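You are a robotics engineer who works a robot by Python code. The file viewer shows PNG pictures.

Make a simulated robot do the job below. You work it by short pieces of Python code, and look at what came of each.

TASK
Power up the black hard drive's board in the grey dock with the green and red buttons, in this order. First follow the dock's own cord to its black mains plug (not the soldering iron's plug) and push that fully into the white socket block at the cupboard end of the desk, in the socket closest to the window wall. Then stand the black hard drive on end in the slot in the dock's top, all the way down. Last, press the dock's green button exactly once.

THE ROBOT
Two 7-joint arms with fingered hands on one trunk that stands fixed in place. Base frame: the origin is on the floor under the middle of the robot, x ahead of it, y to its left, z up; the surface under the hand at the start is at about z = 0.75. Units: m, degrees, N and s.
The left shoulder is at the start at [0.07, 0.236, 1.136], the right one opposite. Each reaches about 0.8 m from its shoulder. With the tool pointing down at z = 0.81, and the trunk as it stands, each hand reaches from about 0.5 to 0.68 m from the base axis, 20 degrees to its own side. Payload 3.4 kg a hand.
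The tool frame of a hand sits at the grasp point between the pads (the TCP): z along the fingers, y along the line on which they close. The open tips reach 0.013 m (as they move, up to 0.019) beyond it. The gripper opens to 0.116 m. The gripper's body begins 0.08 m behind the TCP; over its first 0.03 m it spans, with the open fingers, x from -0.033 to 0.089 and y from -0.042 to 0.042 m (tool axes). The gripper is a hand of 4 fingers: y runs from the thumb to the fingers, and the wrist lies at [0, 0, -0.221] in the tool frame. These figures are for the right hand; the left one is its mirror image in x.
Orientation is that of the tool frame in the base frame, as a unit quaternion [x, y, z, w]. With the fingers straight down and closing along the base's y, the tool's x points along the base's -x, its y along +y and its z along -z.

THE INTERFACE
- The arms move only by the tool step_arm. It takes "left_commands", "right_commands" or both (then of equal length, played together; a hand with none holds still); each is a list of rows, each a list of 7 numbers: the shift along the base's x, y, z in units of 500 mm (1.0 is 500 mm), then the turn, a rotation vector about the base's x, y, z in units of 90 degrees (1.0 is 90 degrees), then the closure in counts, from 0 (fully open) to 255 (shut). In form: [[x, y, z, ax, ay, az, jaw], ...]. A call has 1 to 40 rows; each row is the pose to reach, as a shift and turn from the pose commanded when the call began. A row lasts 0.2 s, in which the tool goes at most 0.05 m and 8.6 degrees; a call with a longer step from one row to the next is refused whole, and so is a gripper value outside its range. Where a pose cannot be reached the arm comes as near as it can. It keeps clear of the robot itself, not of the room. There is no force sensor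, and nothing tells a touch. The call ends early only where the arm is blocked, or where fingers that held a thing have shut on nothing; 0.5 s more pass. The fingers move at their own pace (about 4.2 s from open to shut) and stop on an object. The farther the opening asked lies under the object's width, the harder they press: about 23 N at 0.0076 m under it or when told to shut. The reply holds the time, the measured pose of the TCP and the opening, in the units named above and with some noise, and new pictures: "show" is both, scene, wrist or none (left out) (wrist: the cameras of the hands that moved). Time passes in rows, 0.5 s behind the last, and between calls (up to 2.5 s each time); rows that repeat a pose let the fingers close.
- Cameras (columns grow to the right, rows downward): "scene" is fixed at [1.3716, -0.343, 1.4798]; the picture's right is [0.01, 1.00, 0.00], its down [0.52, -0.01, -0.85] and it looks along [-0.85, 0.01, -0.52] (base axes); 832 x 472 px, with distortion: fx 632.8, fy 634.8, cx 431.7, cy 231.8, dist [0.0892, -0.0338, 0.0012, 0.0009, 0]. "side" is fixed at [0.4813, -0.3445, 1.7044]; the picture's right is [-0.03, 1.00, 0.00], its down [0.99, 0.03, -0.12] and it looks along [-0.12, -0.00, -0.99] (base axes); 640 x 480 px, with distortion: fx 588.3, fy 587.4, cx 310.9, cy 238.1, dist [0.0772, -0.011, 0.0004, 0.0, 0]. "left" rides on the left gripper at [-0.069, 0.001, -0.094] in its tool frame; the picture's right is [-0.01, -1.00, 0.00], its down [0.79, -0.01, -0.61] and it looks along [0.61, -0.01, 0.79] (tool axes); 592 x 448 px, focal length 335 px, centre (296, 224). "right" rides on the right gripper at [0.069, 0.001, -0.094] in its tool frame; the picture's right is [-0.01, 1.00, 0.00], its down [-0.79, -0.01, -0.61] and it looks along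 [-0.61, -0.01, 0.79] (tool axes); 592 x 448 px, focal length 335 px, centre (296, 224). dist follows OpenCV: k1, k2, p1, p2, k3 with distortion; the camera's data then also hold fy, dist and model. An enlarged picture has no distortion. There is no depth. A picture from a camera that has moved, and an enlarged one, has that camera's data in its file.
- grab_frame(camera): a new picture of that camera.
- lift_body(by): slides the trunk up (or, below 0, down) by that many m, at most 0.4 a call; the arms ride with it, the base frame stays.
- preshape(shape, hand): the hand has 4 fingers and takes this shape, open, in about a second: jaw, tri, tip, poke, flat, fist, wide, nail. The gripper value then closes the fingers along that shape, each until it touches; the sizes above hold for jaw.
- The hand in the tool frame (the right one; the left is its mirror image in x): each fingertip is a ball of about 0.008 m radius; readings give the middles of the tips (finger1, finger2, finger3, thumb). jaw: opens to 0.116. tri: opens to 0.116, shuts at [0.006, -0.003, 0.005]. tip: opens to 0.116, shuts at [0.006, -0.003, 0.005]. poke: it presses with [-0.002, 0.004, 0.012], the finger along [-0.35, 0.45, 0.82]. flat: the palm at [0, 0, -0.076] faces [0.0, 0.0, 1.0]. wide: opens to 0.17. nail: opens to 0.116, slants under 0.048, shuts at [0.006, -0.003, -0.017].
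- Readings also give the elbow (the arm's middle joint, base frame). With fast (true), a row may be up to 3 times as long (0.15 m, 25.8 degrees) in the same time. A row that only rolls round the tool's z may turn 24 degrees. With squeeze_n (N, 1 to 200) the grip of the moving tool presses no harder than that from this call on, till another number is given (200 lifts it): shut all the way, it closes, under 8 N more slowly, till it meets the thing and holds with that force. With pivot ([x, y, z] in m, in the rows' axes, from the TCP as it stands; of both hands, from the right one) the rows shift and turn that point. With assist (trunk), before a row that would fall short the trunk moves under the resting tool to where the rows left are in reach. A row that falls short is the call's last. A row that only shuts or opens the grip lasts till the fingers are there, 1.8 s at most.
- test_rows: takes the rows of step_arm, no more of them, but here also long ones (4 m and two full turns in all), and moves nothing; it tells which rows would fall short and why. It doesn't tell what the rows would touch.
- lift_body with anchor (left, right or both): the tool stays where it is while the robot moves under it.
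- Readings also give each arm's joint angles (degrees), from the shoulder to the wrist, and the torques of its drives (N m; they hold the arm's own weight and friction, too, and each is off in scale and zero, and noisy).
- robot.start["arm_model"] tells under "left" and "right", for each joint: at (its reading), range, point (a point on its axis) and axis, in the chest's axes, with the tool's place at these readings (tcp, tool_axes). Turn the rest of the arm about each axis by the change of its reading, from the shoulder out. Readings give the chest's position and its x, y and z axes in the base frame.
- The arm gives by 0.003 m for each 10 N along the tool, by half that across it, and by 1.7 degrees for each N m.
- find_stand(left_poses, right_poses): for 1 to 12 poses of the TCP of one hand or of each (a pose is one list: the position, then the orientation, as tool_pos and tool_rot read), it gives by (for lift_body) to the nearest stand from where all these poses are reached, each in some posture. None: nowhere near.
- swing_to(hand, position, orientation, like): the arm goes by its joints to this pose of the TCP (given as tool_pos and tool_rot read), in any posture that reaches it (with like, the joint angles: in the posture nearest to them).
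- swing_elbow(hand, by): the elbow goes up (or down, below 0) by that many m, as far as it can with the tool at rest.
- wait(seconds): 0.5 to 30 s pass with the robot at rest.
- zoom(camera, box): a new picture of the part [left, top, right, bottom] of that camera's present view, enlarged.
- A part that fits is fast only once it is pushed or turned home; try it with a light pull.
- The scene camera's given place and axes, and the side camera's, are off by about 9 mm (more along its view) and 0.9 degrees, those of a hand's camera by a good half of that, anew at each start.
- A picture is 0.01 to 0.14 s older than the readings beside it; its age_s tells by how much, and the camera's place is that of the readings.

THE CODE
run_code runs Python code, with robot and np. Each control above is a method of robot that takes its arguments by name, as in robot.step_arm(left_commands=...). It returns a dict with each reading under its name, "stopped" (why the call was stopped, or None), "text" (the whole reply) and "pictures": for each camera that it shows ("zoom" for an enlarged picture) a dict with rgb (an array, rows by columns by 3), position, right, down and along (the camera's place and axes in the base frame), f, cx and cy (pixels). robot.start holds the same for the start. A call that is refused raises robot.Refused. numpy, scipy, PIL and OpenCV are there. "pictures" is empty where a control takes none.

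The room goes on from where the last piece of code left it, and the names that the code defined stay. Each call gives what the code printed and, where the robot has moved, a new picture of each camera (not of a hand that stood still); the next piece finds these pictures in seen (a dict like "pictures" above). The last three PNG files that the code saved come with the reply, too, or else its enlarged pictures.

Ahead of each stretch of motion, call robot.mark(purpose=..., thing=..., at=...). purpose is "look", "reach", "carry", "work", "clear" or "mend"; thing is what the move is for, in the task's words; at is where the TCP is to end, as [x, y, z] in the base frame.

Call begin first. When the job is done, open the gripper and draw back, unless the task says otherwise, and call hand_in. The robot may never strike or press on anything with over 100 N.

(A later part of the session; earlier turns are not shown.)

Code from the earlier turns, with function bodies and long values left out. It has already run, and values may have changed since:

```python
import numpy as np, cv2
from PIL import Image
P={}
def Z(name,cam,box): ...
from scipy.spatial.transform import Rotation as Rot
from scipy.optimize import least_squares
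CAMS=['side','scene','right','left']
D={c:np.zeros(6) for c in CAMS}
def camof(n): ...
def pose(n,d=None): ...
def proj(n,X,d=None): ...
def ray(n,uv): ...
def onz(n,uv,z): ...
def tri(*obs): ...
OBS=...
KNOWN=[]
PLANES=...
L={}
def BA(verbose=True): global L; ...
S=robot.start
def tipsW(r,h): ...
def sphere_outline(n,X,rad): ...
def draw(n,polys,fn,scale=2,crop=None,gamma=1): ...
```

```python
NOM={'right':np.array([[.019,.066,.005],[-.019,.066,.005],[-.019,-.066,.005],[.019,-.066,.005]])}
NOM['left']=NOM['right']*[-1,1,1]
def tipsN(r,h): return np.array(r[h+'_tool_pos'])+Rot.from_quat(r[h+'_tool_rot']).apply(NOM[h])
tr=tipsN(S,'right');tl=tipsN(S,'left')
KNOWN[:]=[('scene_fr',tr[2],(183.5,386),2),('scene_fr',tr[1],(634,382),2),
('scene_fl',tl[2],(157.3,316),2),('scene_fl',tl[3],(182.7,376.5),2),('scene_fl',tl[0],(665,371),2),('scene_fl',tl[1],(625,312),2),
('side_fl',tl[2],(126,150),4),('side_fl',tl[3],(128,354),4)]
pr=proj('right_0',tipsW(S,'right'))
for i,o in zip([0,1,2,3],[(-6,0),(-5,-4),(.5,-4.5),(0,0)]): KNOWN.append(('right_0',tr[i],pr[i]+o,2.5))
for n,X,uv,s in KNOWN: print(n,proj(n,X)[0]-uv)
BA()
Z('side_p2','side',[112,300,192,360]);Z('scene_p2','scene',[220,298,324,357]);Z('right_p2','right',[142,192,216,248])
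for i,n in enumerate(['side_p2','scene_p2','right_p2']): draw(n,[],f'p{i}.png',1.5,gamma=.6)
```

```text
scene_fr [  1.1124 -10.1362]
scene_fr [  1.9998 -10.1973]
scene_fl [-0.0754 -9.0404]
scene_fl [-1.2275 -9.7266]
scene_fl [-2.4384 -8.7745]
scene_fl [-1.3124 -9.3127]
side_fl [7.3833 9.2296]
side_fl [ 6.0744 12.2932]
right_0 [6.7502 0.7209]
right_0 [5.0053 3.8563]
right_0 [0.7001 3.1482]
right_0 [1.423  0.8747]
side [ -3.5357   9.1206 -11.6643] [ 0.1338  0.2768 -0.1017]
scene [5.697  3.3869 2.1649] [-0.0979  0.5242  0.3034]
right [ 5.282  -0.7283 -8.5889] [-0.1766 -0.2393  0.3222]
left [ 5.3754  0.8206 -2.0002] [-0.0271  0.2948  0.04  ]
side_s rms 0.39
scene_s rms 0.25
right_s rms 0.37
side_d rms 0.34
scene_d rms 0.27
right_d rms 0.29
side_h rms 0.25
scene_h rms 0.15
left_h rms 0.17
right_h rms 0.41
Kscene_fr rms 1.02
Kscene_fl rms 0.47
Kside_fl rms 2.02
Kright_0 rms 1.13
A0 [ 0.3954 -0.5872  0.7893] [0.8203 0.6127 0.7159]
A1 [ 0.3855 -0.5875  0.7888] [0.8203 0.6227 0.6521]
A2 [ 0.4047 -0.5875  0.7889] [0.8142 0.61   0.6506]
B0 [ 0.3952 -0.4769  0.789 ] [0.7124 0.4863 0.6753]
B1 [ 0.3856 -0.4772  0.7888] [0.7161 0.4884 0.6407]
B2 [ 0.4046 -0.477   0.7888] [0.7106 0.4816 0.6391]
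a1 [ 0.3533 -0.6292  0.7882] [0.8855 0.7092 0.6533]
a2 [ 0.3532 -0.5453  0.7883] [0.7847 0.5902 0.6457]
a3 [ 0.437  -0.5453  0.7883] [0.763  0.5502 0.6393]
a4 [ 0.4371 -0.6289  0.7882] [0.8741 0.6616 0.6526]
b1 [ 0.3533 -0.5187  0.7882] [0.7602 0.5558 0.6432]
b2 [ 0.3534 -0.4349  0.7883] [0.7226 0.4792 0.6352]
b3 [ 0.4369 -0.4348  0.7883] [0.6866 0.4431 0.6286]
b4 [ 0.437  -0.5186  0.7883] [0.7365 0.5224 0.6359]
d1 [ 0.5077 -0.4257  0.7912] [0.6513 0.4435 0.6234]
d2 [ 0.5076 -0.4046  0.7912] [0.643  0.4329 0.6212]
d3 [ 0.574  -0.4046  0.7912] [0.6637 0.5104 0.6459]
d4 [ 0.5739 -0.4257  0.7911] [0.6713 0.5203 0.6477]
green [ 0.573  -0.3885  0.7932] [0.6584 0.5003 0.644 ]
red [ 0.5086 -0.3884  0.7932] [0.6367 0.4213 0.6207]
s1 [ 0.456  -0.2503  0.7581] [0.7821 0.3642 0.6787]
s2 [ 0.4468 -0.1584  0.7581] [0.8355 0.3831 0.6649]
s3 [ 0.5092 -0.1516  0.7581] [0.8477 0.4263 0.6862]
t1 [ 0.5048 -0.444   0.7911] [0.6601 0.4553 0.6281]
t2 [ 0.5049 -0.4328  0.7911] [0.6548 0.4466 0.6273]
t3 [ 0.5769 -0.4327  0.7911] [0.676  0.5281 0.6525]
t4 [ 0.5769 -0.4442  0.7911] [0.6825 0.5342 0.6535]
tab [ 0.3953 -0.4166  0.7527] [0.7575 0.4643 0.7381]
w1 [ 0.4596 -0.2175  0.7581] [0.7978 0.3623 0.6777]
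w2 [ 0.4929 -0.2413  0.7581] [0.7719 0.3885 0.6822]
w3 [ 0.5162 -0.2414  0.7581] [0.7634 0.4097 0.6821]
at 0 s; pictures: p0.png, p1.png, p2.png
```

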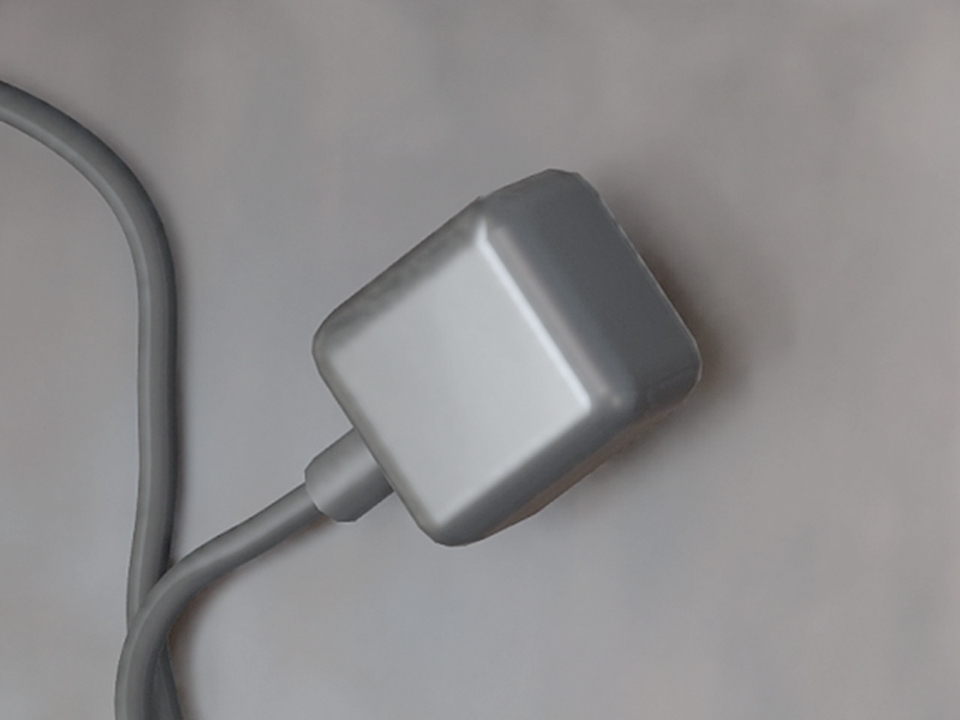

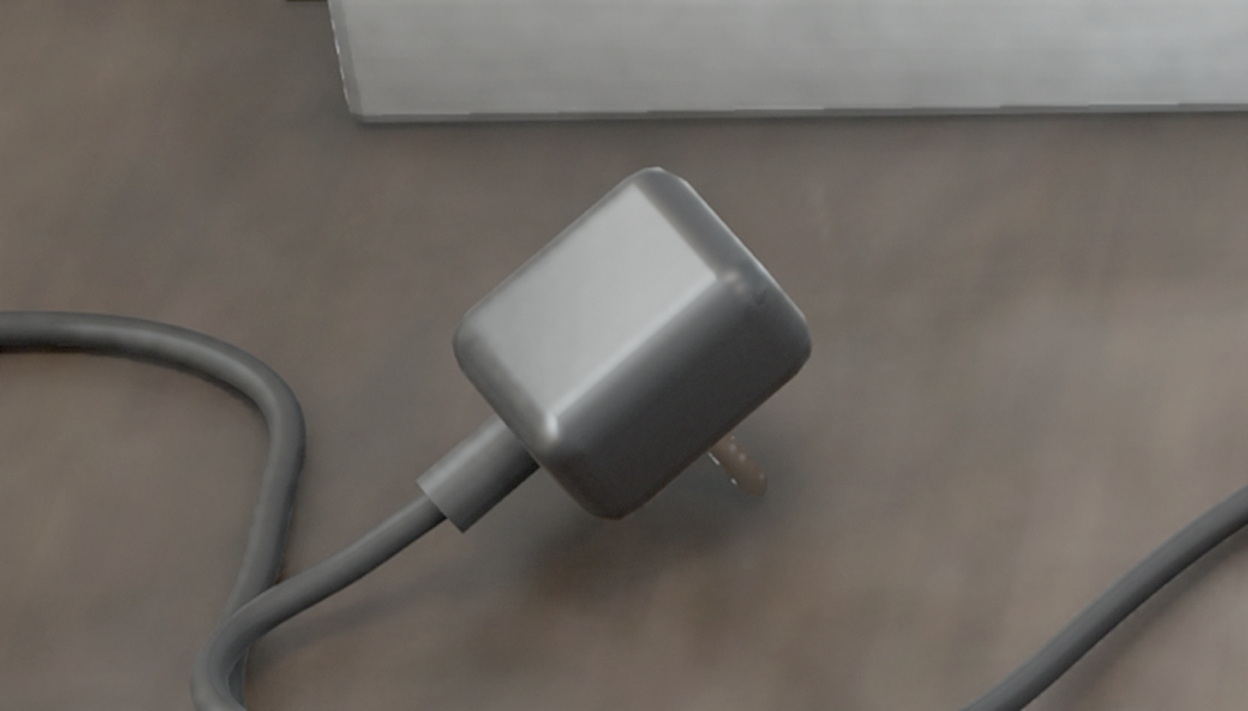

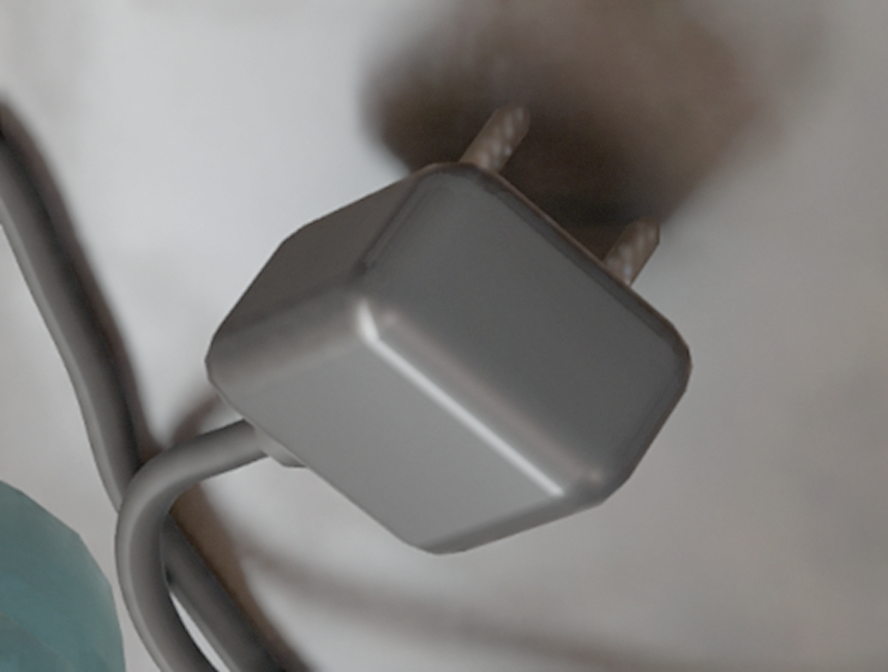

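```python
Z('side_q','side',[42,330,122,390]);Z('scene_q','scene',[145,323,249,382])
for i,n in enumerate(['side_q','scene_q']): draw(n,[],f'q{i}.png',1.5,gamma=.6)
```

```text
at 0 s; pictures: q0.png, q1.png
```

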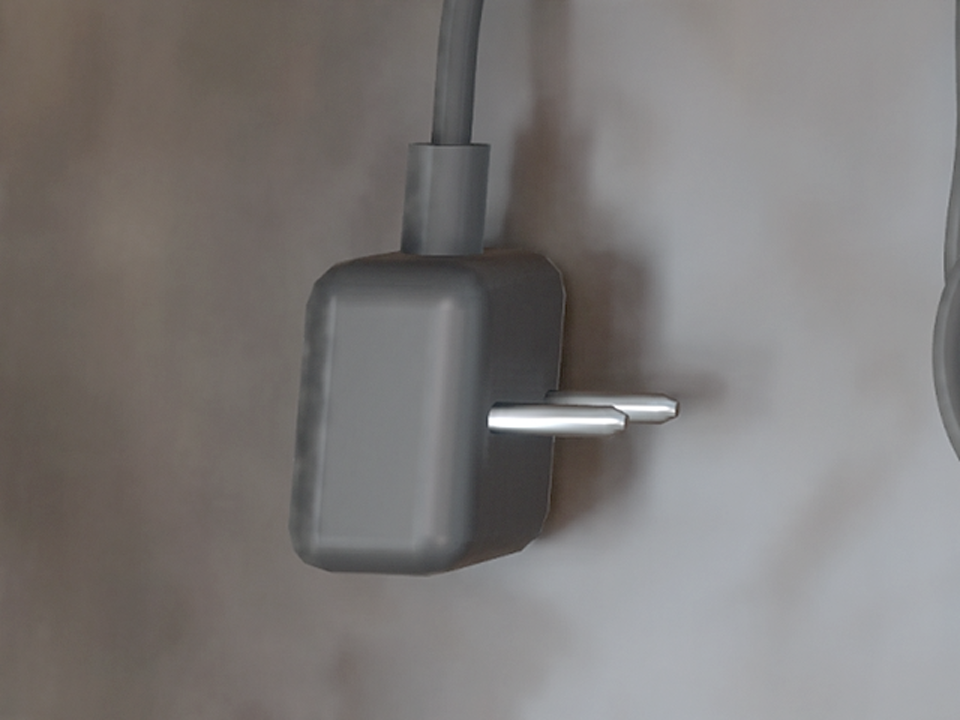

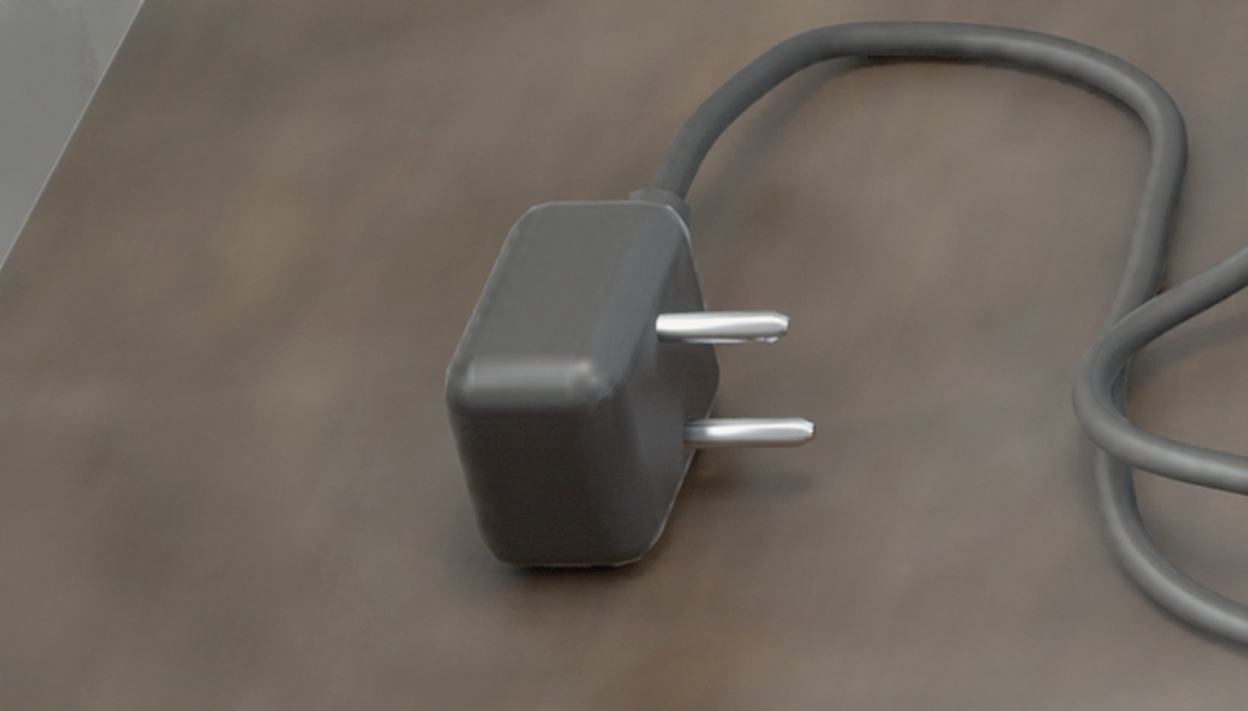

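```python
from scipy.spatial import ConvexHull
import itertools
def sc(pts,s,o=(0,0)): return (np.array(pts,float)+.5)/s-.5+np.array(o)
ii=np.arange(400)+.5;ph=np.arccos(1-2*ii/400);th=np.pi*(1+5**.5)*ii
SPH=np.stack([np.cos(th)*np.sin(ph),np.sin(th)*np.sin(ph),np.cos(ph)],1)
SG=np.array(list(itertools.product([-1,1],repeat=3)))
def rb_outline(n,c,R,dims):
    a=np.array(dims[:3]);r=dims[3]
    pts=np.concatenate([sphere_outline(n,c+R@(s*(a-r)),r) for s in SG])
    h=ConvexHull(pts);return pts[np.r_[h.vertices,h.vertices[0]]],h.equations
def rb_res(n,c,R,dims,pts):
    _,eq=rb_outline(n,c,R,dims);return (pts@eq[:,:2].T+eq[:,2]).max(1)
SIL={'side_p2':sc([(313,347),(325,320),(400,260),(478,197),(520,179),(550,169),(580,174),(597,192),(650,268),(697,342),(702,372),(692,396),(620,452),(540,510),(490,536),(452,546),(425,534),(390,483),(350,420),(318,368)],1.5),
'scene_p2':sc([(453,345),(465,315),(540,250),(630,175),(655,167),(685,180),(750,252),(803,316),(811,345),(800,370),(720,440),(640,508),(612,519),(585,511),(540,465),(490,408),(460,370)],1.5),
'right_p2':sc([(206,362),(215,335),(250,285),(287,239),(350,205),(430,168),(460,162),(500,175),(560,224),(640,293),(678,335),(691,365),(683,395),(650,445),(610,497),(540,526),(470,549),(440,553),(412,546),(340,493),(260,430),(213,386)],1.5)}
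SILQ={'side_q':sc([(312,295),(333,266),(380,254),(520,251),(548,256),(566,290),(558,380),(548,520),(522,551),(440,573),(380,574),(320,570),(295,550),(289,525),(300,410)],1.5),
'scene_q':sc([(530,209),(552,202),(660,205),(685,228),(705,300),(719,370),(700,440),(665,530),(640,560),(600,567),(510,563),(485,545),(465,470),(447,400),(447,372),(480,300),(515,225)],1.5)}
print(tri(('right_p2',sc((651,224),1.5)),('scene_p2',sc((759,491),1.5))))
print(tri(('side_q',sc((628,421),1.5)),('scene_q',sc((790,323),1.5))),tri(('side_q',sc((679,409),1.5)),('scene_q',sc((816,430),1.5))))
def frame(x,z):
    z=np.array(z,float);z/=np.linalg.norm(z);x=np.array(x,float);x-=z*(x@z);x/=np.linalg.norm(x);return np.stack([x,np.cross(z,x),z],1)
R0=frame([.5,-.75,-.45],[-.25,.37,-.9]);Rq0=frame([-1,0,0],[0,1,0]);print(R0,Rq0)
def tipsP(c,R,dims): return [c+R@np.array([dims[5],s*.0095,dims[2]+dims[4]]) for s in(1,-1)]
def f(x):
    dims=x[12:];c=x[:3];R=Rot.from_rotvec(x[3:6]).as_matrix()@R0;cq=x[6:9];Rq=Rot.from_rotvec(x[9:12]).as_matrix()@Rq0
    r=[rb_res(n,c,R,dims,p) for n,p in SIL.items()]+[rb_res(n,cq,Rq,dims,p) for n,p in SILQ.items()]
    t=tipsP(c,R,dims);tq=tipsP(cq,Rq,dims)
    for n,X,uv in [('right_p2',t[0],(519,109)),('right_p2',t[1],(651,224)),('scene_p2',t[1],(759,491)),('side_q',tq[0],(628,421)),('side_q',tq[1],(679,409)),('scene_q',tq[0],(790,323)),('scene_q',tq[1],(816,430))]:
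        r.append(proj(n,X)[0]-sc(uv,1.5))
    return np.concatenate(r)
s=least_squares(f,np.r_[onz('side_p2',(340,240),.772),0,0,0,onz('side_q',(285,275),.767),0,0,0,.021,.018,.012,.005,.019,0],x_scale=.001,diff_step=None)
print(np.sqrt(np.mean(s.fun**2)),s.fun[-14:]);PD=s.x[12:];pc=s.x[:3];pR=Rot.from_rotvec(s.x[3:6]).as_matrix()@R0
print(PD,pc,pR,s.x[6:12],tipsP(pc,pR,PD),sep='\n')
print('lowest',min((pc+pR@(g*(PD[:3]-PD[3])))[2]-PD[3] for g in SG))
def plugpolys(n,c,R):
    o=[rb_outline(n,c,R,PD)[0]]
    for t in tipsP(c,R,PD): o.append(proj(n,np.array([t,t-R[:,2]*PD[4]])))
    return o
for i,n in enumerate(SIL): draw(n,plugpolys(n,pc,pR),f'p{i}.png',1,gamma=.6)
```

```text
(array([ 0.5262, -0.572 ,  0.7493]), [array([-0.1,  0. ]), array([0., 0.])])
(array([ 0.5807, -0.6734,  0.7772]), [array([-0.4,  0. ]), array([0.4, 0.1])]) (array([ 0.5807, -0.6733,  0.758 ]), [array([ 0., -0.]), array([-0., -0.])])
[[ 0.4969 -0.8314 -0.2488]
 [-0.7453 -0.5557  0.3683]
 [-0.4445  0.0025 -0.8958]] [[-1.  0.  0.]
 [ 0. -0.  1.]
 [ 0.  1.  0.]]
0.7699534872262964 [ 0.7784  0.173  -0.0024 -0.8536  0.2319 -0.0095 -0.5656 -0.9914 -0.2833 -0.4753  0.1391  0.592  -0.3866  0.2377]
[0.0201 0.018  0.012  0.0062 0.0172 0.0002]
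[ 0.5251 -0.5868  0.776 ]
[[ 0.5478 -0.8035 -0.2329]
 [-0.7381 -0.5953  0.3175]
 [-0.3938 -0.002  -0.9192]]
[ 0.5809 -0.7026  0.7673  0.0038 -0.007   0.0028]
[array([ 0.5108, -0.5833,  0.7491]), array([ 0.526 , -0.572 ,  0.7492])]
lowest 0.7590168886577935
at 0 s; pictures: p0.png, p1.png, p2.png
```

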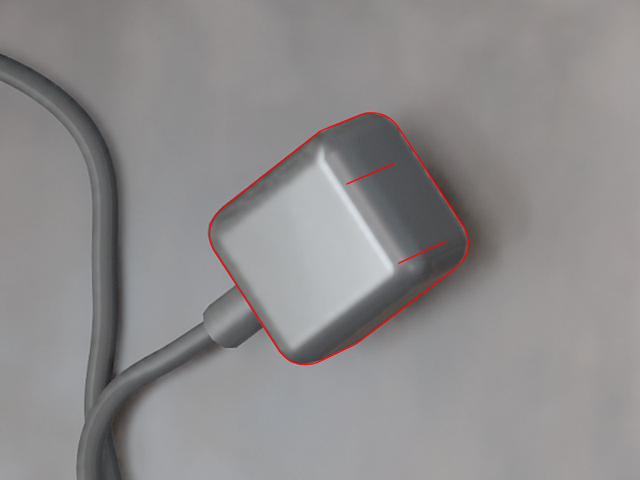

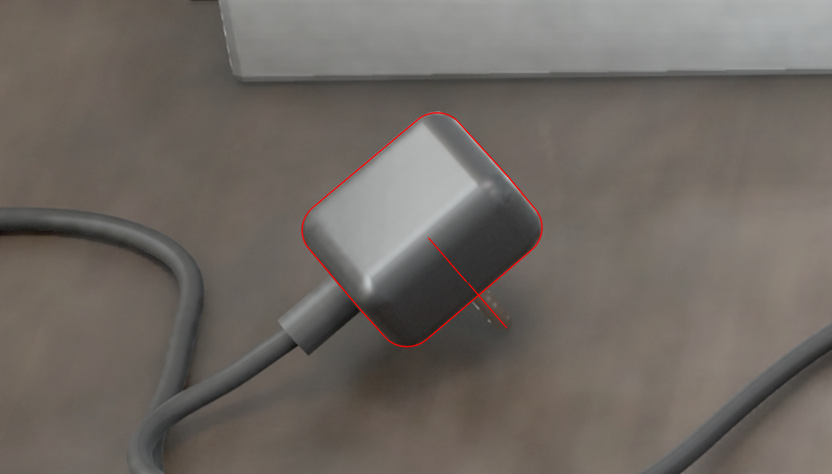

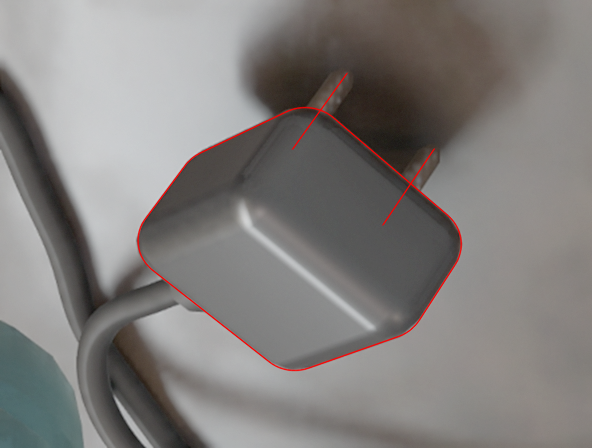

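```python
print('strip end',tri(('side_d',(243.5,303)),('right_d',(212,262))))
print('slot floor',tri(('side_d',(216,357)),('right_d',(192,301))))
zf=tri(('side_d',(243.5,303)),('right_d',(212,262)))[0][2]
print(onz('side_d',(249,173),zf),onz('right_d',(220,262),zf))
print('cord exit',tri(('side_d',(152,165)),('right_d',(116,162))),tri(('scene_d',(235,216)),('right_d',(116,162))))
print('kink',tri(('side_p',(555,413)),('scene_p',(580,327))))
path=[(560,173,.765),(520,178,.762),(497,194,.76),(480,213,.758),(450,262,.754),(420,302,.752),(370,318,.756),(320,318,.76),(270,304,.763),(250,287,.765),(241,262,.765),(245,238,.765),(262,220,.764),(285,209,.763)]
W=np.array([onz('side_c',p[:2],p[2]) for p in path]);print(W[[0,-1]],np.linalg.norm(np.diff(W,axis=0),axis=1).sum())
for uv in [(104,113),(497,83),(526,361),(129,391)]: print('drive',onz('side_h',uv,.758))
for z in (.749,.753,.756):print('gold',onz('left_h2',(162,228),z))
print('sill',tri(('scene_0',(207,88)),('side_0',(14,0))))
print('desk edge',onz('side_0',(33,210),.749),onz('side_0',(5,478),.749))
Z('side_w','side',[0,0,200,150]);Z('right_d2','right',[262,208,334,262])
draw('left_h2',[],'a.png',3,crop=[100,0,300,260],gamma=.5);draw('right_d2',[],'b.png',1.5,gamma=.5);draw('side_w',[],'c.png',1)
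```

```text
strip end (array([ 0.561 , -0.4369,  0.7573]), [array([-0.4,  0. ]), array([ 0.4, -0.1])])
slot floor (array([ 0.577 , -0.4439,  0.7571]), [array([ 1.3, -0.1]), array([-1.2,  0.2])])
[ 0.5225 -0.4368  0.7573] [ 0.561  -0.4345  0.7573]
cord exit (array([ 0.521 , -0.4651,  0.76  ]), [array([ 2. , -0.1]), array([-2. ,  0.3])]) (array([ 0.5218, -0.466 ,  0.759 ]), [array([4.9, 0.2]), array([-4.8,  0.6])])
kink (array([ 0.5925, -0.5369,  0.7613]), [array([ 6.3, -0.3]), array([-5.9, -0.5])])
[[ 0.5207 -0.4642  0.765 ]
 [ 0.5447 -0.613   0.763 ]] 0.2602826340449057
drive [ 0.4533 -0.2548  0.758 ]
drive [ 0.4426 -0.1553  0.758 ]
drive [ 0.5121 -0.1476  0.758 ]
drive [ 0.5226 -0.2472  0.758 ]
gold [ 0.459  -0.1534  0.749 ]
gold [ 0.4595 -0.1524  0.753 ]
gold [ 0.4599 -0.1517  0.756 ]
sill (array([ 0.1396, -0.7264,  1.0527]), [array([12.9,  4. ]), array([-24.1,  -2.1])])
desk edge [ 0.3373 -0.8021  0.749 ] [ 0.7533 -0.8017  0.749 ]
at 0 s; pictures: a.png, b.png, c.png
```

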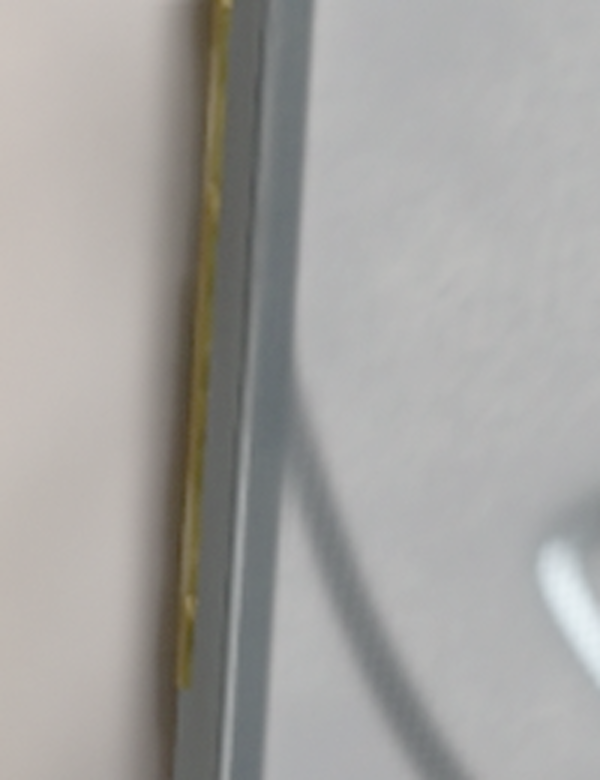

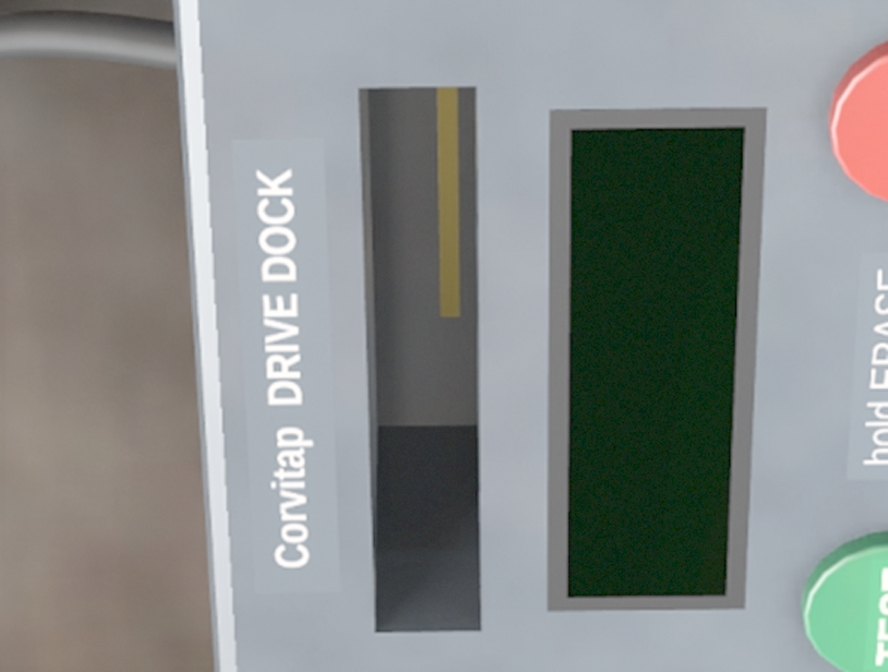

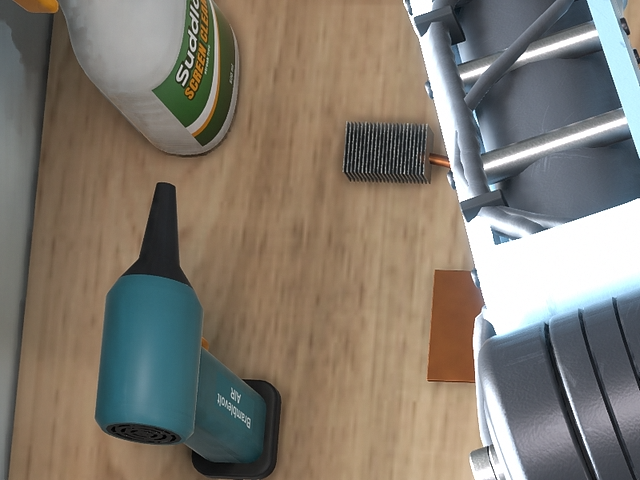

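```python
AM=S['arm_model']['right']
def fk(q,chest=np.array(S['chest position'])):
    R=np.eye(3);t=np.zeros(3);pts=[]
    for i in range(7):
        p=np.array(AM['point'][i]);a=np.array(AM['axis'][i]);a/=np.linalg.norm(a)
        pts.append(R@p+t);Ri=Rot.from_rotvec(a*np.radians(q[i]-AM['at'][i])).as_matrix()
        t=t+R@(p-Ri@p);R=R@Ri
    C=np.array(S['chest axes']).T
    return chest+C@(R@np.array(AM['tcp'])+t),C@R@np.array(AM['tool_axes']).T,chest+np.array(pts)@C.T
print(fk(S['right_joint angles'])[:2])
for e in (2,10,20,30,40,50):
    q=list(AM['at']);q[3]=e;pt=fk(q)[2];print(e,np.linalg.norm(pt[5]-pt[1]))
def Q(R): return list(Rot.from_matrix(R).as_quat())
def PS(p,R): return [float(a) for a in list(p)+Q(R)]
def Ry(d): return Rot.from_euler('y',d,degrees=True).as_matrix()
def Rz(d): return Rot.from_euler('z',d,degrees=True).as_matrix()
def Rx(d): return Rot.from_euler('x',d,degrees=True).as_matrix()
sockR=frame([0,-1,0],[0,0,-1]);sockc=(L['A1']+L['A2'])/2+[0,0,.012]
for rel in (23,28,33,38):
    G=Rz(180)@Ry(-rel);Rg=pR@G;Rs=sockR@G
    print(rel,Rg[:,2],Rg[:,0],robot.find_stand(right_poses=[PS(pc-.005*Rg[:,2],Rg),PS(pc-.005*Rg[:,2]+[0,0,.05],Rg),PS(sockc,Rs)])['text'])
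dc=np.array([.4827,-.2012,.7535]);du=np.array([-.1055,.9944,0])
for al in (55,60,65,70):
    a=np.radians(al);z=du*np.sin(a)+np.array([0,0,-np.cos(a)]);Rg=frame([0,0,1],z);pin=dc-.012*du+[0,0,.004]
    pg=pin-Rg@np.array([-.019,0,.005])
    Rf=frame([0,-1,0],[0,np.cos(a),-np.sin(a)]);pf=np.array([.541,-.4424,.757+.062])-Rf@np.array([-.019,0,.005])
    print(al,pg-.221*Rg[:,2],pf-.221*Rf[:,2],robot.find_stand(right_poses=[PS(pg,Rg),PS(pf,Rf),PS(pf+[0,0,.045],Rf)])['text'])
for z in (1.0,1.05,1.1): print('sill',onz('scene_0',(207,88),z),onz('scene_0',(0,305),z),onz('scene_0',(132,91),z))
```

```text
(array([ 0.3426, -0.4372,  1.0156]), array([[-1.    , -0.0006,  0.0011],
       [-0.0006,  1.    , -0.0039],
       [-0.0011, -0.0039, -1.    ]]))
2 0.577922283115006
10 0.5798108148606645
20 0.5782098828465176
30 0.5722202080659375
40 0.5618877423580483
50 0.5472918000564806
23 [-0.0003  0.0039 -1.    ] [-0.5953  0.8035  0.0033] by: None
28 [ 0.0515 -0.0662 -0.9965] [-0.5931  0.8008 -0.0839] by: None
33 [ 0.103  -0.1357 -0.9854] [-0.5863  0.792  -0.1704] by: -0.1
38 [ 0.1537 -0.2042 -0.9668] [-0.5751  0.7771 -0.2556] by: -0.1
55 [ 0.5023 -0.3864  0.9027] [ 0.541  -0.5876  0.9932] by: None
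60 [ 0.5036 -0.3983  0.887 ] [ 0.541  -0.5719  1.0052] by: None
65 [ 0.5047 -0.4088  0.8702] [ 0.541  -0.5551  1.0158] by: None
70 [ 0.5057 -0.4179  0.8527] [ 0.541  -0.5376  1.0249] by: None
sill [-0.0408 -0.8102  1.    ] [ 0.7446 -0.8336  1.    ] [-0.0186 -0.9652  1.    ]
sill [ 0.1076 -0.7605  1.05  ] [ 0.8104 -0.7814  1.05  ] [ 0.1275 -0.8992  1.05  ]
sill [ 0.256  -0.7108  1.1   ] [ 0.8763 -0.7293  1.1   ] [ 0.2736 -0.8332  1.1   ]
at 0 s; pictures: scene, side
```

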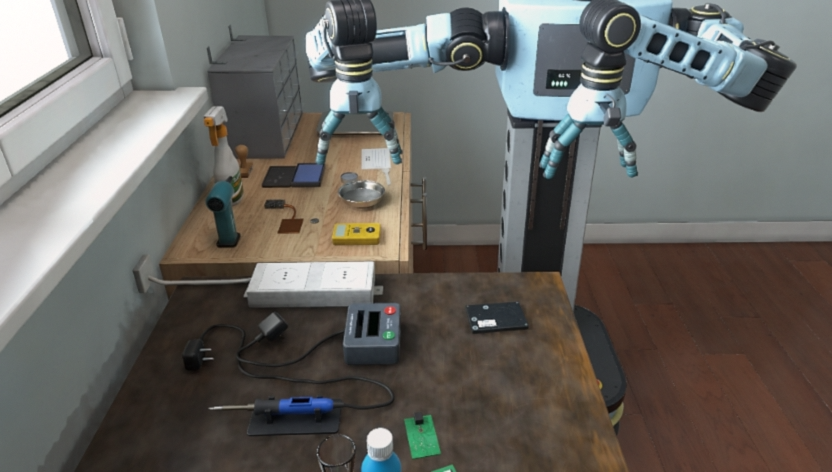

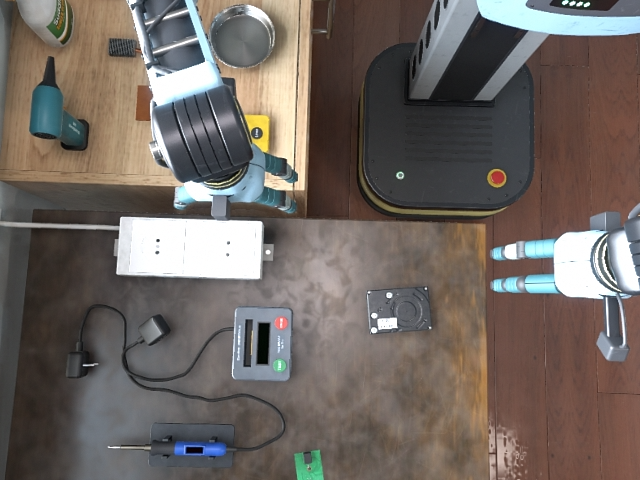

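```python
sh=fk(S['right_joint angles'])[2][1];print(sh)
for al in (60,65,70,75,80,90):
    a=np.radians(al);z=du*np.sin(a)+np.array([0,0,-np.cos(a)]);Rg=frame([0,0,1],z);pin=dc-.012*du+[0,0,.004]
    pg=pin-Rg@np.array([-.019,0,.005])
    Rf=frame([0,-1,0],[0,np.cos(a),-np.sin(a)]);pf=np.array([.541,-.4424,.757+.062])-Rf@np.array([-.019,0,.005])
    print(al,np.linalg.norm((pf-.221*Rf[:,2]-sh)[:2]),[robot.find_stand(right_poses=[p])['text'] for p in (PS(pg,Rg),PS(pf,Rf),PS(pf+[0,0,.045],Rf))])
Rg=frame(-du,[0,0,-1]);Rf=frame([0,0,1],[0,-1,0])
print([robot.find_stand(right_poses=[p])['text'] for p in (PS(dc-.02*du+[0,0,.009],Rg),PS([.541,-.43,.83],Rf),PS([.541,-.43,.88],Rf))])
cur={'p':np.array(S['right_tool_pos']),'R':Rot.from_quat(S['right_tool_rot']).as_matrix(),'j':0}
def row(p,R,j): return [float(a) for a in list((np.array(p)-cur['p'])/.5)+list(Rot.from_matrix(R@cur['R'].T).as_rotvec()/(np.pi/2))+[j]]
for rel in (28,33,38,45):
    Rg=pR@Rz(180)@Ry(-rel);p=pc-.005*Rg[:,2]
    print(rel,np.linalg.norm(p-.221*Rg[:,2]-sh),robot.test_rows(right_commands=[row(p+[0,0,.1],Rg,0),row(p,Rg,0)]))
```

```text
[ 0.0695 -0.2365  1.1362]
60 0.5785744136461578 ['by: -0.2', 'by: None', 'by: None']
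65 0.5690454726251608 ['by: -0.2', 'by: None', 'by: None']
70 0.5593918083894398 ['by: -0.3', 'by: None', 'by: None']
75 0.5497579718961805 ['by: -0.3', 'by: -0.1', 'by: None']
80 0.5402866557463607 ['by: -0.3', 'by: -0.1', 'by: 0.0']
90 0.5223714986410383 ['by: -0.3', 'by: -0.1', 'by: 0.0']
['by: 0.0', 'by: -0.3', 'by: -0.2']
28 0.5724548401488578 {'stopped': None, 'text': 'right hand would fall short: row 2 (row 2: joint 1, 5 at its end (1 is at the shoulder); short by 0.08 m and 0.0 degrees; another posture of the arm reaches the last pose; with assist the robot looks for a place from which the rows are in reach)\nright fingertips at the last pose, as now bent (base frame): [[0.566, -0.53, 0.775], [0.589, -0.56, 0.778], [0.483, -0.639, 0.778], [0.46, -0.608, 0.775]]', 'right hand would fall short': 'row 2 (row 2: joint 1, 5 at its end (1 is at the shoulder); short by 0.08 m and 0.0 degrees; another posture of the arm reaches the last pose; with assist the robot looks for a place from which the rows are in reach)', 'right fingertips at the last pose, as now bent (base frame)': [[0.566, -0.53, 0.775], [0.589, -0.56, 0.778], [0.483, -0.639, 0.778], [0.46, -0.608, 0.775]], 'pictures': {}}
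33 0.5548871124451904 {'stopped': None, 'text': 'right hand would fall short: row 2 (row 2: joint 1 at its end (1 is at the shoulder); short by 0.046 m and 0.0 degrees; another posture of the arm reaches the last pose; with assist the robot looks for a place from which the rows are in reach)\nright fingertips at the last pose, as now bent (base frame): [[0.566, -0.53, 0.773], [0.589, -0.56, 0.78], [0.483, -0.639, 0.78], [0.46, -0.608, 0.773]]', 'right hand would fall short': 'row 2 (row 2: joint 1 at its end (1 is at the shoulder); short by 0.046 m and 0.0 degrees; another posture of the arm reaches the last pose; with assist the robot looks for a place from which the rows are in reach)', 'right fingertips at the last pose, as now bent (base frame)': [[0.566, -0.53, 0.773], [0.589, -0.56, 0.78], [0.483, -0.639, 0.78], [0.46, -0.608, 0.773]], 'pictures': {}}
38 0.538182804853205 {'stopped': None, 'text': 'right hand would fall short: row 2 (row 2: joint 1 at its end (1 is at the shoulder); short by 0.022 m and 0.0 degrees; another posture of the arm reaches the last pose; with assist the robot looks for a place from which the rows are in reach)\nright fingertips at the last pose, as now bent (base frame): [[0.566, -0.53, 0.772], [0.588, -0.56, 0.781], [0.482, -0.638, 0.781], [0.46, -0.609, 0.772]]', 'right hand would fall short': 'row 2 (row 2: joint 1 at its end (1 is at the shoulder); short by 0.022 m and 0.0 degrees; another posture of the arm reaches the last pose; with assist the robot looks for a place from which the rows are in reach)', 'right fingertips at the last pose, as now bent (base frame)': [[0.566, -0.53, 0.772], [0.588, -0.56, 0.781], [0.482, -0.638, 0.781], [0.46, -0.609, 0.772]], 'pictures': {}}
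45 0.5166598249496005 {'stopped': None, 'text': 'every row is in reach\nright fingertips at the last pose, as now bent (base frame): [[0.567, -0.531, 0.769], [0.588, -0.559, 0.784], [0.482, -0.638, 0.784], [0.461, -0.609, 0.769]]', 'every row is in reach': '', 'right fingertips at the last pose, as now bent (base frame)': [[0.567, -0.531, 0.769], [0.588, -0.559, 0.784], [0.482, -0.638, 0.784], [0.461, -0.609, 0.769]], 'pictures': {}}
at 0 s; pictures: scene, side
```

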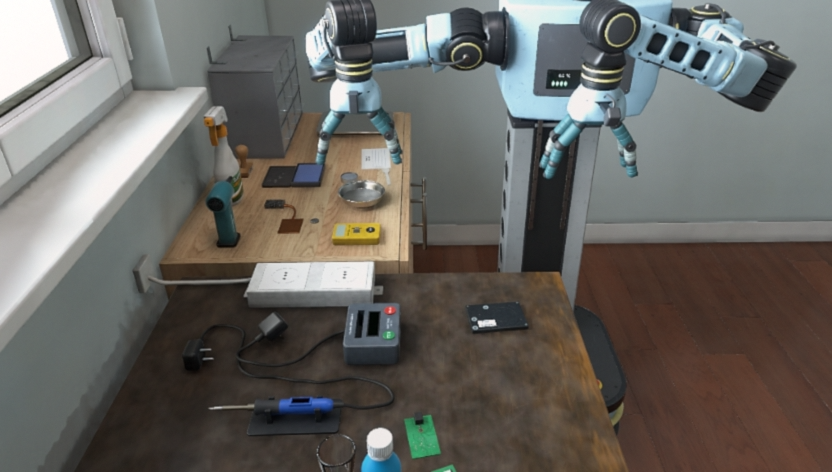

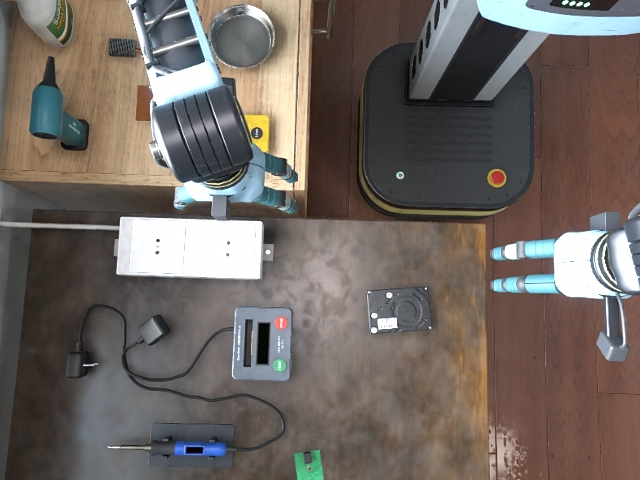

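```python
LIM=np.array(AM['range']);CH0=np.array(S['chest position'])
def swivel(pts):
    s,e,w=pts[1],pts[3],pts[5];u=(w-s)/np.linalg.norm(w-s);dn=np.array([0,0,-1.]);dn-=u*(dn@u);dn/=np.linalg.norm(dn);out=np.cross(dn,u)
    return np.degrees(np.arctan2((e-s)@out,(e-s)@dn))
def ik(p,R,sw,dz=0,q0=None):
    ch=CH0+[0,0,dz]
    def f(q):
        t,Rr,pts=fk(q,ch);return np.r_[(t-p)*1000,np.degrees(Rot.from_matrix(Rr@R.T).as_rotvec())*3,(swivel(pts)-sw)*.1]
    s=least_squares(f,np.clip(q0 if q0 is not None else [50,40,0,50,90,-90,0],LIM[:,0]+1,LIM[:,1]-1),bounds=(LIM[:,0],LIM[:,1]),max_nfev=60)
    pts=fk(s.x,ch)[2];return s.x.round(0),round(np.linalg.norm(s.fun[:6]),1),pts[3].round(3),round(swivel(pts))
print(swivel(fk(S['right_joint angles'])[2]))
rel=35;G=Rz(180)@Ry(-rel);Rg=pR@G;Rs=sockR@G
for dz in (0,-.08):
  for nm,p,R in [('pre',pc-.07*Rg[:,2],Rg),('grasp',pc-.005*Rg[:,2],Rg),('sock',sockc,Rs)]:
    for sw in (10,40,70): print(dz,nm,*ik(p,R,sw,dz))
```

```text
70.21731673324602
0 pre [  40.   31.   18.   63.    6. -100.  -68.] 0.0 [ 0.239 -0.386  0.979] 10
0 pre [ 38.  47.  -6.  63.  34. -95. -54.] 0.0 [ 0.208 -0.436  1.006] 40
0 pre [ 49.  62. -40.  63.  60. -84. -44.] 0.0 [ 0.192 -0.47   1.059] 70
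0 grasp [ 41.  31.  17.  50.   6. -87. -69.] 0.0 [ 0.242 -0.383  0.981] 10
0 grasp [ 40.  44.  -9.  50.  32. -84. -58.] 0.0 [ 0.22  -0.422  1.001] 40
0 grasp [ 49.  56. -43.  50.  58. -75. -49.] 0.0 [ 0.212 -0.451  1.04 ] 70
0 sock [ 10.  16.  28.  97. -21. -95. -35.] 0.0 [ 0.139 -0.326  0.886] 10
0 sock [  1.  38.  14.  97.   3. -99. -14.] 0.0 [ 0.1   -0.411  0.926] 40
0 sock [ -3.  62.  -3.  98.  26. -93.   7.] 0.0 [ 0.092 -0.477  1.004] 70
-0.08 pre [  48.   34.   15.   65.    7. -110.  -68.] 0.0 [ 0.254 -0.397  0.93 ] 10
-0.08 pre [  47.   51.  -10.   65.   37. -104.  -54.] 0.0 [ 0.217 -0.447  0.958] 40
-0.08 pre [ 63.  66. -48.  65.  64. -92. -44.] 0.0 [ 0.194 -0.478  1.014] 70
-0.08 grasp [  45.   33.   16.   58.    6. -100.  -69.] 0.0 [ 0.249 -0.392  0.917] 10
-0.08 grasp [ 44.  48.  -9.  58.  35. -95. -56.] 0.0 [ 0.219 -0.437  0.942] 40
-0.08 grasp [ 56.  62. -45.  58.  61. -85. -47.] 0.0 [ 0.204 -0.467  0.99 ] 70
-0.08 sock [  16.   21.   28.  104.  -21. -107.  -41.] 0.0 [ 0.163 -0.345  0.821] 10
-0.08 sock [   5.   43.   16.  104.    7. -110.  -17.] 0.0 [ 0.115 -0.43   0.866] 40
-0.08 sock [  -3.   68.    5.  104.   33. -102.    4.] 0.0 [ 0.093 -0.49   0.953] 70
at 0 s; pictures: none, as the robot has not moved
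```

```python
q1=np.array(ik(pc-.08*Rg[:,2],Rg,45)[0]);q0=np.array(S['right_joint angles'])
for t in np.linspace(0,1,6):
    p,R,pts=fk(q0+(q1-q0)*t);print(p,R[:,2],pts[3])
robot.mark(purpose='reach',thing="the dock's black mains plug",at=[float(a) for a in pc])
r=robot.preshape(shape='tri',hand='right');print(r['text'])
```

```text
[ 0.3426 -0.4372  1.0156] [ 0.0011 -0.0039 -1.    ] [ 0.0774 -0.5097  1.1053]
[ 0.3775 -0.4911  0.9923] [ 0.1056  0.0281 -0.994 ] [ 0.0817 -0.5045  1.0756]
[ 0.408  -0.5351  0.9562] [ 0.1625  0.0262 -0.9864] [ 0.0983 -0.4955  1.0481]
[ 0.4393 -0.5629  0.9143] [ 0.1743 -0.0031 -0.9847] [ 0.1259 -0.4826  1.027 ]
[ 0.4744 -0.5753  0.8775] [ 0.1543 -0.0642 -0.986 ] [ 0.1618 -0.466   1.0158]
[ 0.5135 -0.5783  0.8569] [ 0.1225 -0.1681 -0.9781] [ 0.2022 -0.446   1.0172]
time_s: 0.9
left_tool_pos: [0.4344, -0.0594, 1.0278]
left_tool_rot: [-0.001, 1.0, 0.0, -0.002]
left_gripper_width: 0.116
left_shape: jaw
left_fingertips: [[-0.0196, 0.0665, 0.0053], [0.0189, 0.0662, 0.0057], [0.0194, -0.0661, 0.0047], [-0.0183, -0.0663, 0.0045]]
left_joint angles: [89.1, 0.9, -68.2, 80.0, -94.9, 111.3, -11.9]
left_joint torques: [12.22, 1.52, 5.73, 1.07, 0.16, -0.05, 0.12]
left_elbow: [0.3465, 0.2125, 1.1411]
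right_tool_pos: [0.3454, -0.4398, 1.0141]
right_tool_rot: [-0.001, 1.0, 0.0, 0.0]
right_gripper_width: 0.1159
right_shape: tri
right_fingertips: [[0.0196, 0.0653, 0.0044], [-0.0189, 0.0659, 0.0048], [-0.0193, -0.0664, 0.0045], [0.0194, -0.0663, 0.0049]]
right_joint angles: [-23.0, 80.4, 47.3, 116.5, 92.5, -115.4, -68.7]
right_joint torques: [4.15, 6.26, 5.44, 0.47, -0.09, -0.1, -0.12]
right_elbow: [0.0757, -0.5132, 1.1019]
trunk travel left (down, up): [-0.643, 0.297]
chest position: [0.0022, -0.0025, 1.1361]
chest axes: [[1.0, 0.0001, -0.0023], [-0.0001, 1.0, 0.0019], [0.0023, -0.0019, 1.0]]
at 1 s; pictures: scene, side
```

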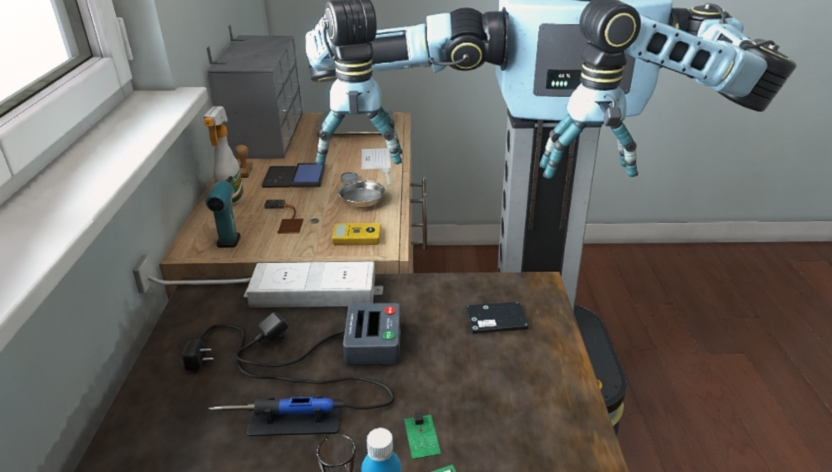

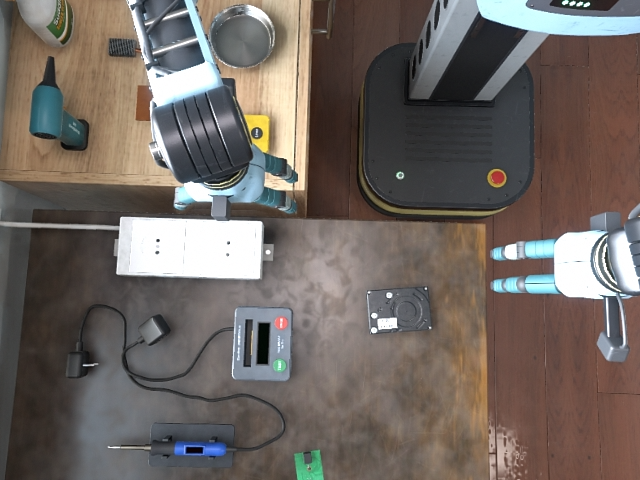

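```python
rel=41;G=Rz(180)@Ry(-rel);Rg=pR@G;PIN=np.array([.019,0,.005])
pg=pc+pR@np.array([0,0,-.002])-Rg@PIN
print(np.linalg.norm(pg-.221*Rg[:,2]-sh),ik(pg,Rg,45))
pre=pg-.075*Rg[:,2];q1=ik(pre,Rg,45);print(q1)
def show(r):
    print('stopped',r['stopped'],'t',r['time_s'])
    for k in ('right_tool_pos','right_gripper_width','right_fingertips','right_joint angles','right_joint torques','right_elbow','chest position'): print(k,r[k])
    print('err mm',(np.array(r['right_tool_pos'])-cur['p'])*1000,'deg',np.degrees(Rot.from_matrix(Rot.from_quat(r['right_tool_rot']).as_matrix()@cur['R'].T).as_rotvec()))
    ex=[k for k in r if k not in S];
    if ex: print({k:r[k] for k in ex})
robot.mark(purpose='reach',thing="the dock's black mains plug",at=[float(a) for a in pg])
r=robot.swing_to(hand='right',position=[float(a) for a in pre],orientation=[float(a) for a in Q(Rg)],like=[float(a) for a in q1[0]])
cur.update(p=pre.copy(),R=Rg.copy());show(r)
```

```text
0.5439952112965558 (array([ 39.,  46., -13.,  52.,  33., -79., -55.]), np.float64(0.0), array([ 0.213, -0.429,  1.003]), 45)
(array([ 35.,  51.,  -7.,  69.,  35., -92., -50.]), np.float64(0.0), array([ 0.194, -0.445,  1.008]), 45)
stopped None t 3.5
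right_tool_pos [0.5212, -0.5826, 0.8604]
right_gripper_width 0.1159
right_fingertips [[0.0196, 0.0653, 0.0044], [-0.0189, 0.0659, 0.0048], [-0.0193, -0.0664, 0.0045], [0.0194, -0.0663, 0.0049]]
right_joint angles [34.1, 51.0, -6.8, 70.3, 35.4, -92.4, -50.0]
right_joint torques [7.55, 6.12, 4.4, 5.41, -0.18, 0.07, -0.09]
right_elbow [0.1916, -0.4459, 1.0094]
chest position [0.0031, -0.0028, 1.1364]
err mm [-0.4315 -0.2384  0.555 ] deg [-0.0938  0.1508  0.0676]
at 3 s; pictures: scene, right, side
```

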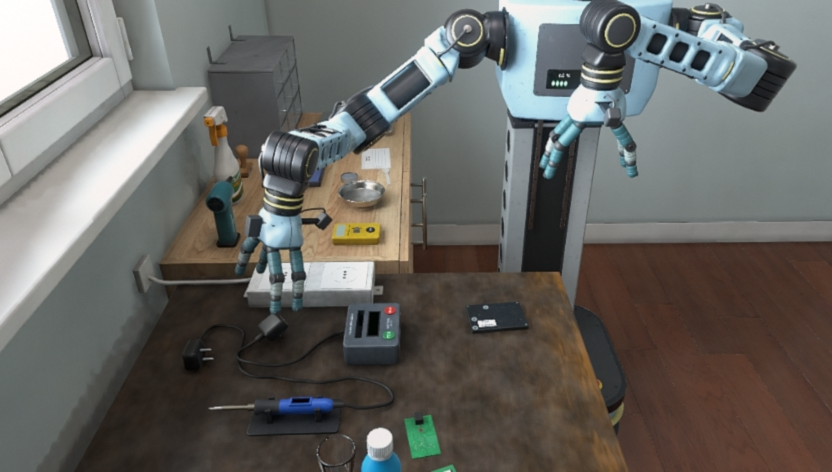

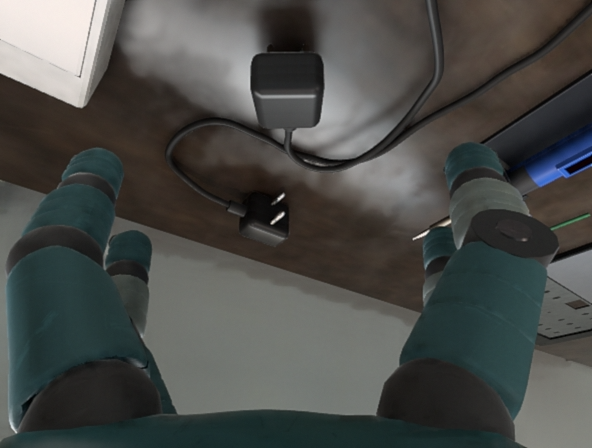

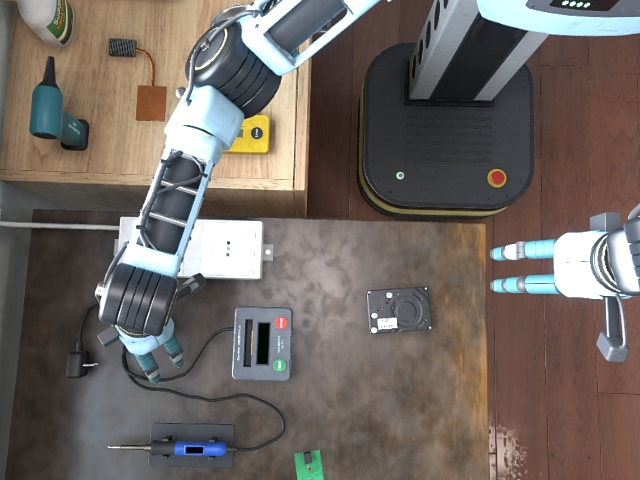

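```python
r1=r
P['right_1']=seen['right'];Z('right_1p','right',[200,15,380,151])
draw('right_1p',plugpolys('right_1p',pc,pR),'a.png',1.5,gamma=.6)
draw('right_1',[proj('right_1',L['a4']),proj('right_1',[.5807,-.6734,.7772]),proj('right_1',[.5807,-.6733,.758])]+[sphere_outline('right_1',X,.008) for X in tipsN(r,'right')],'b.png',2,gamma=.7)
Z('scene_1f','scene',[205,255,345,335]);draw('scene_1f',[sphere_outline('scene_1f',X,.008) for X in tipsN(r,'right')],'c.png',1.3)
```

```text
at 3 s; pictures: a.png, b.png, c.png
```

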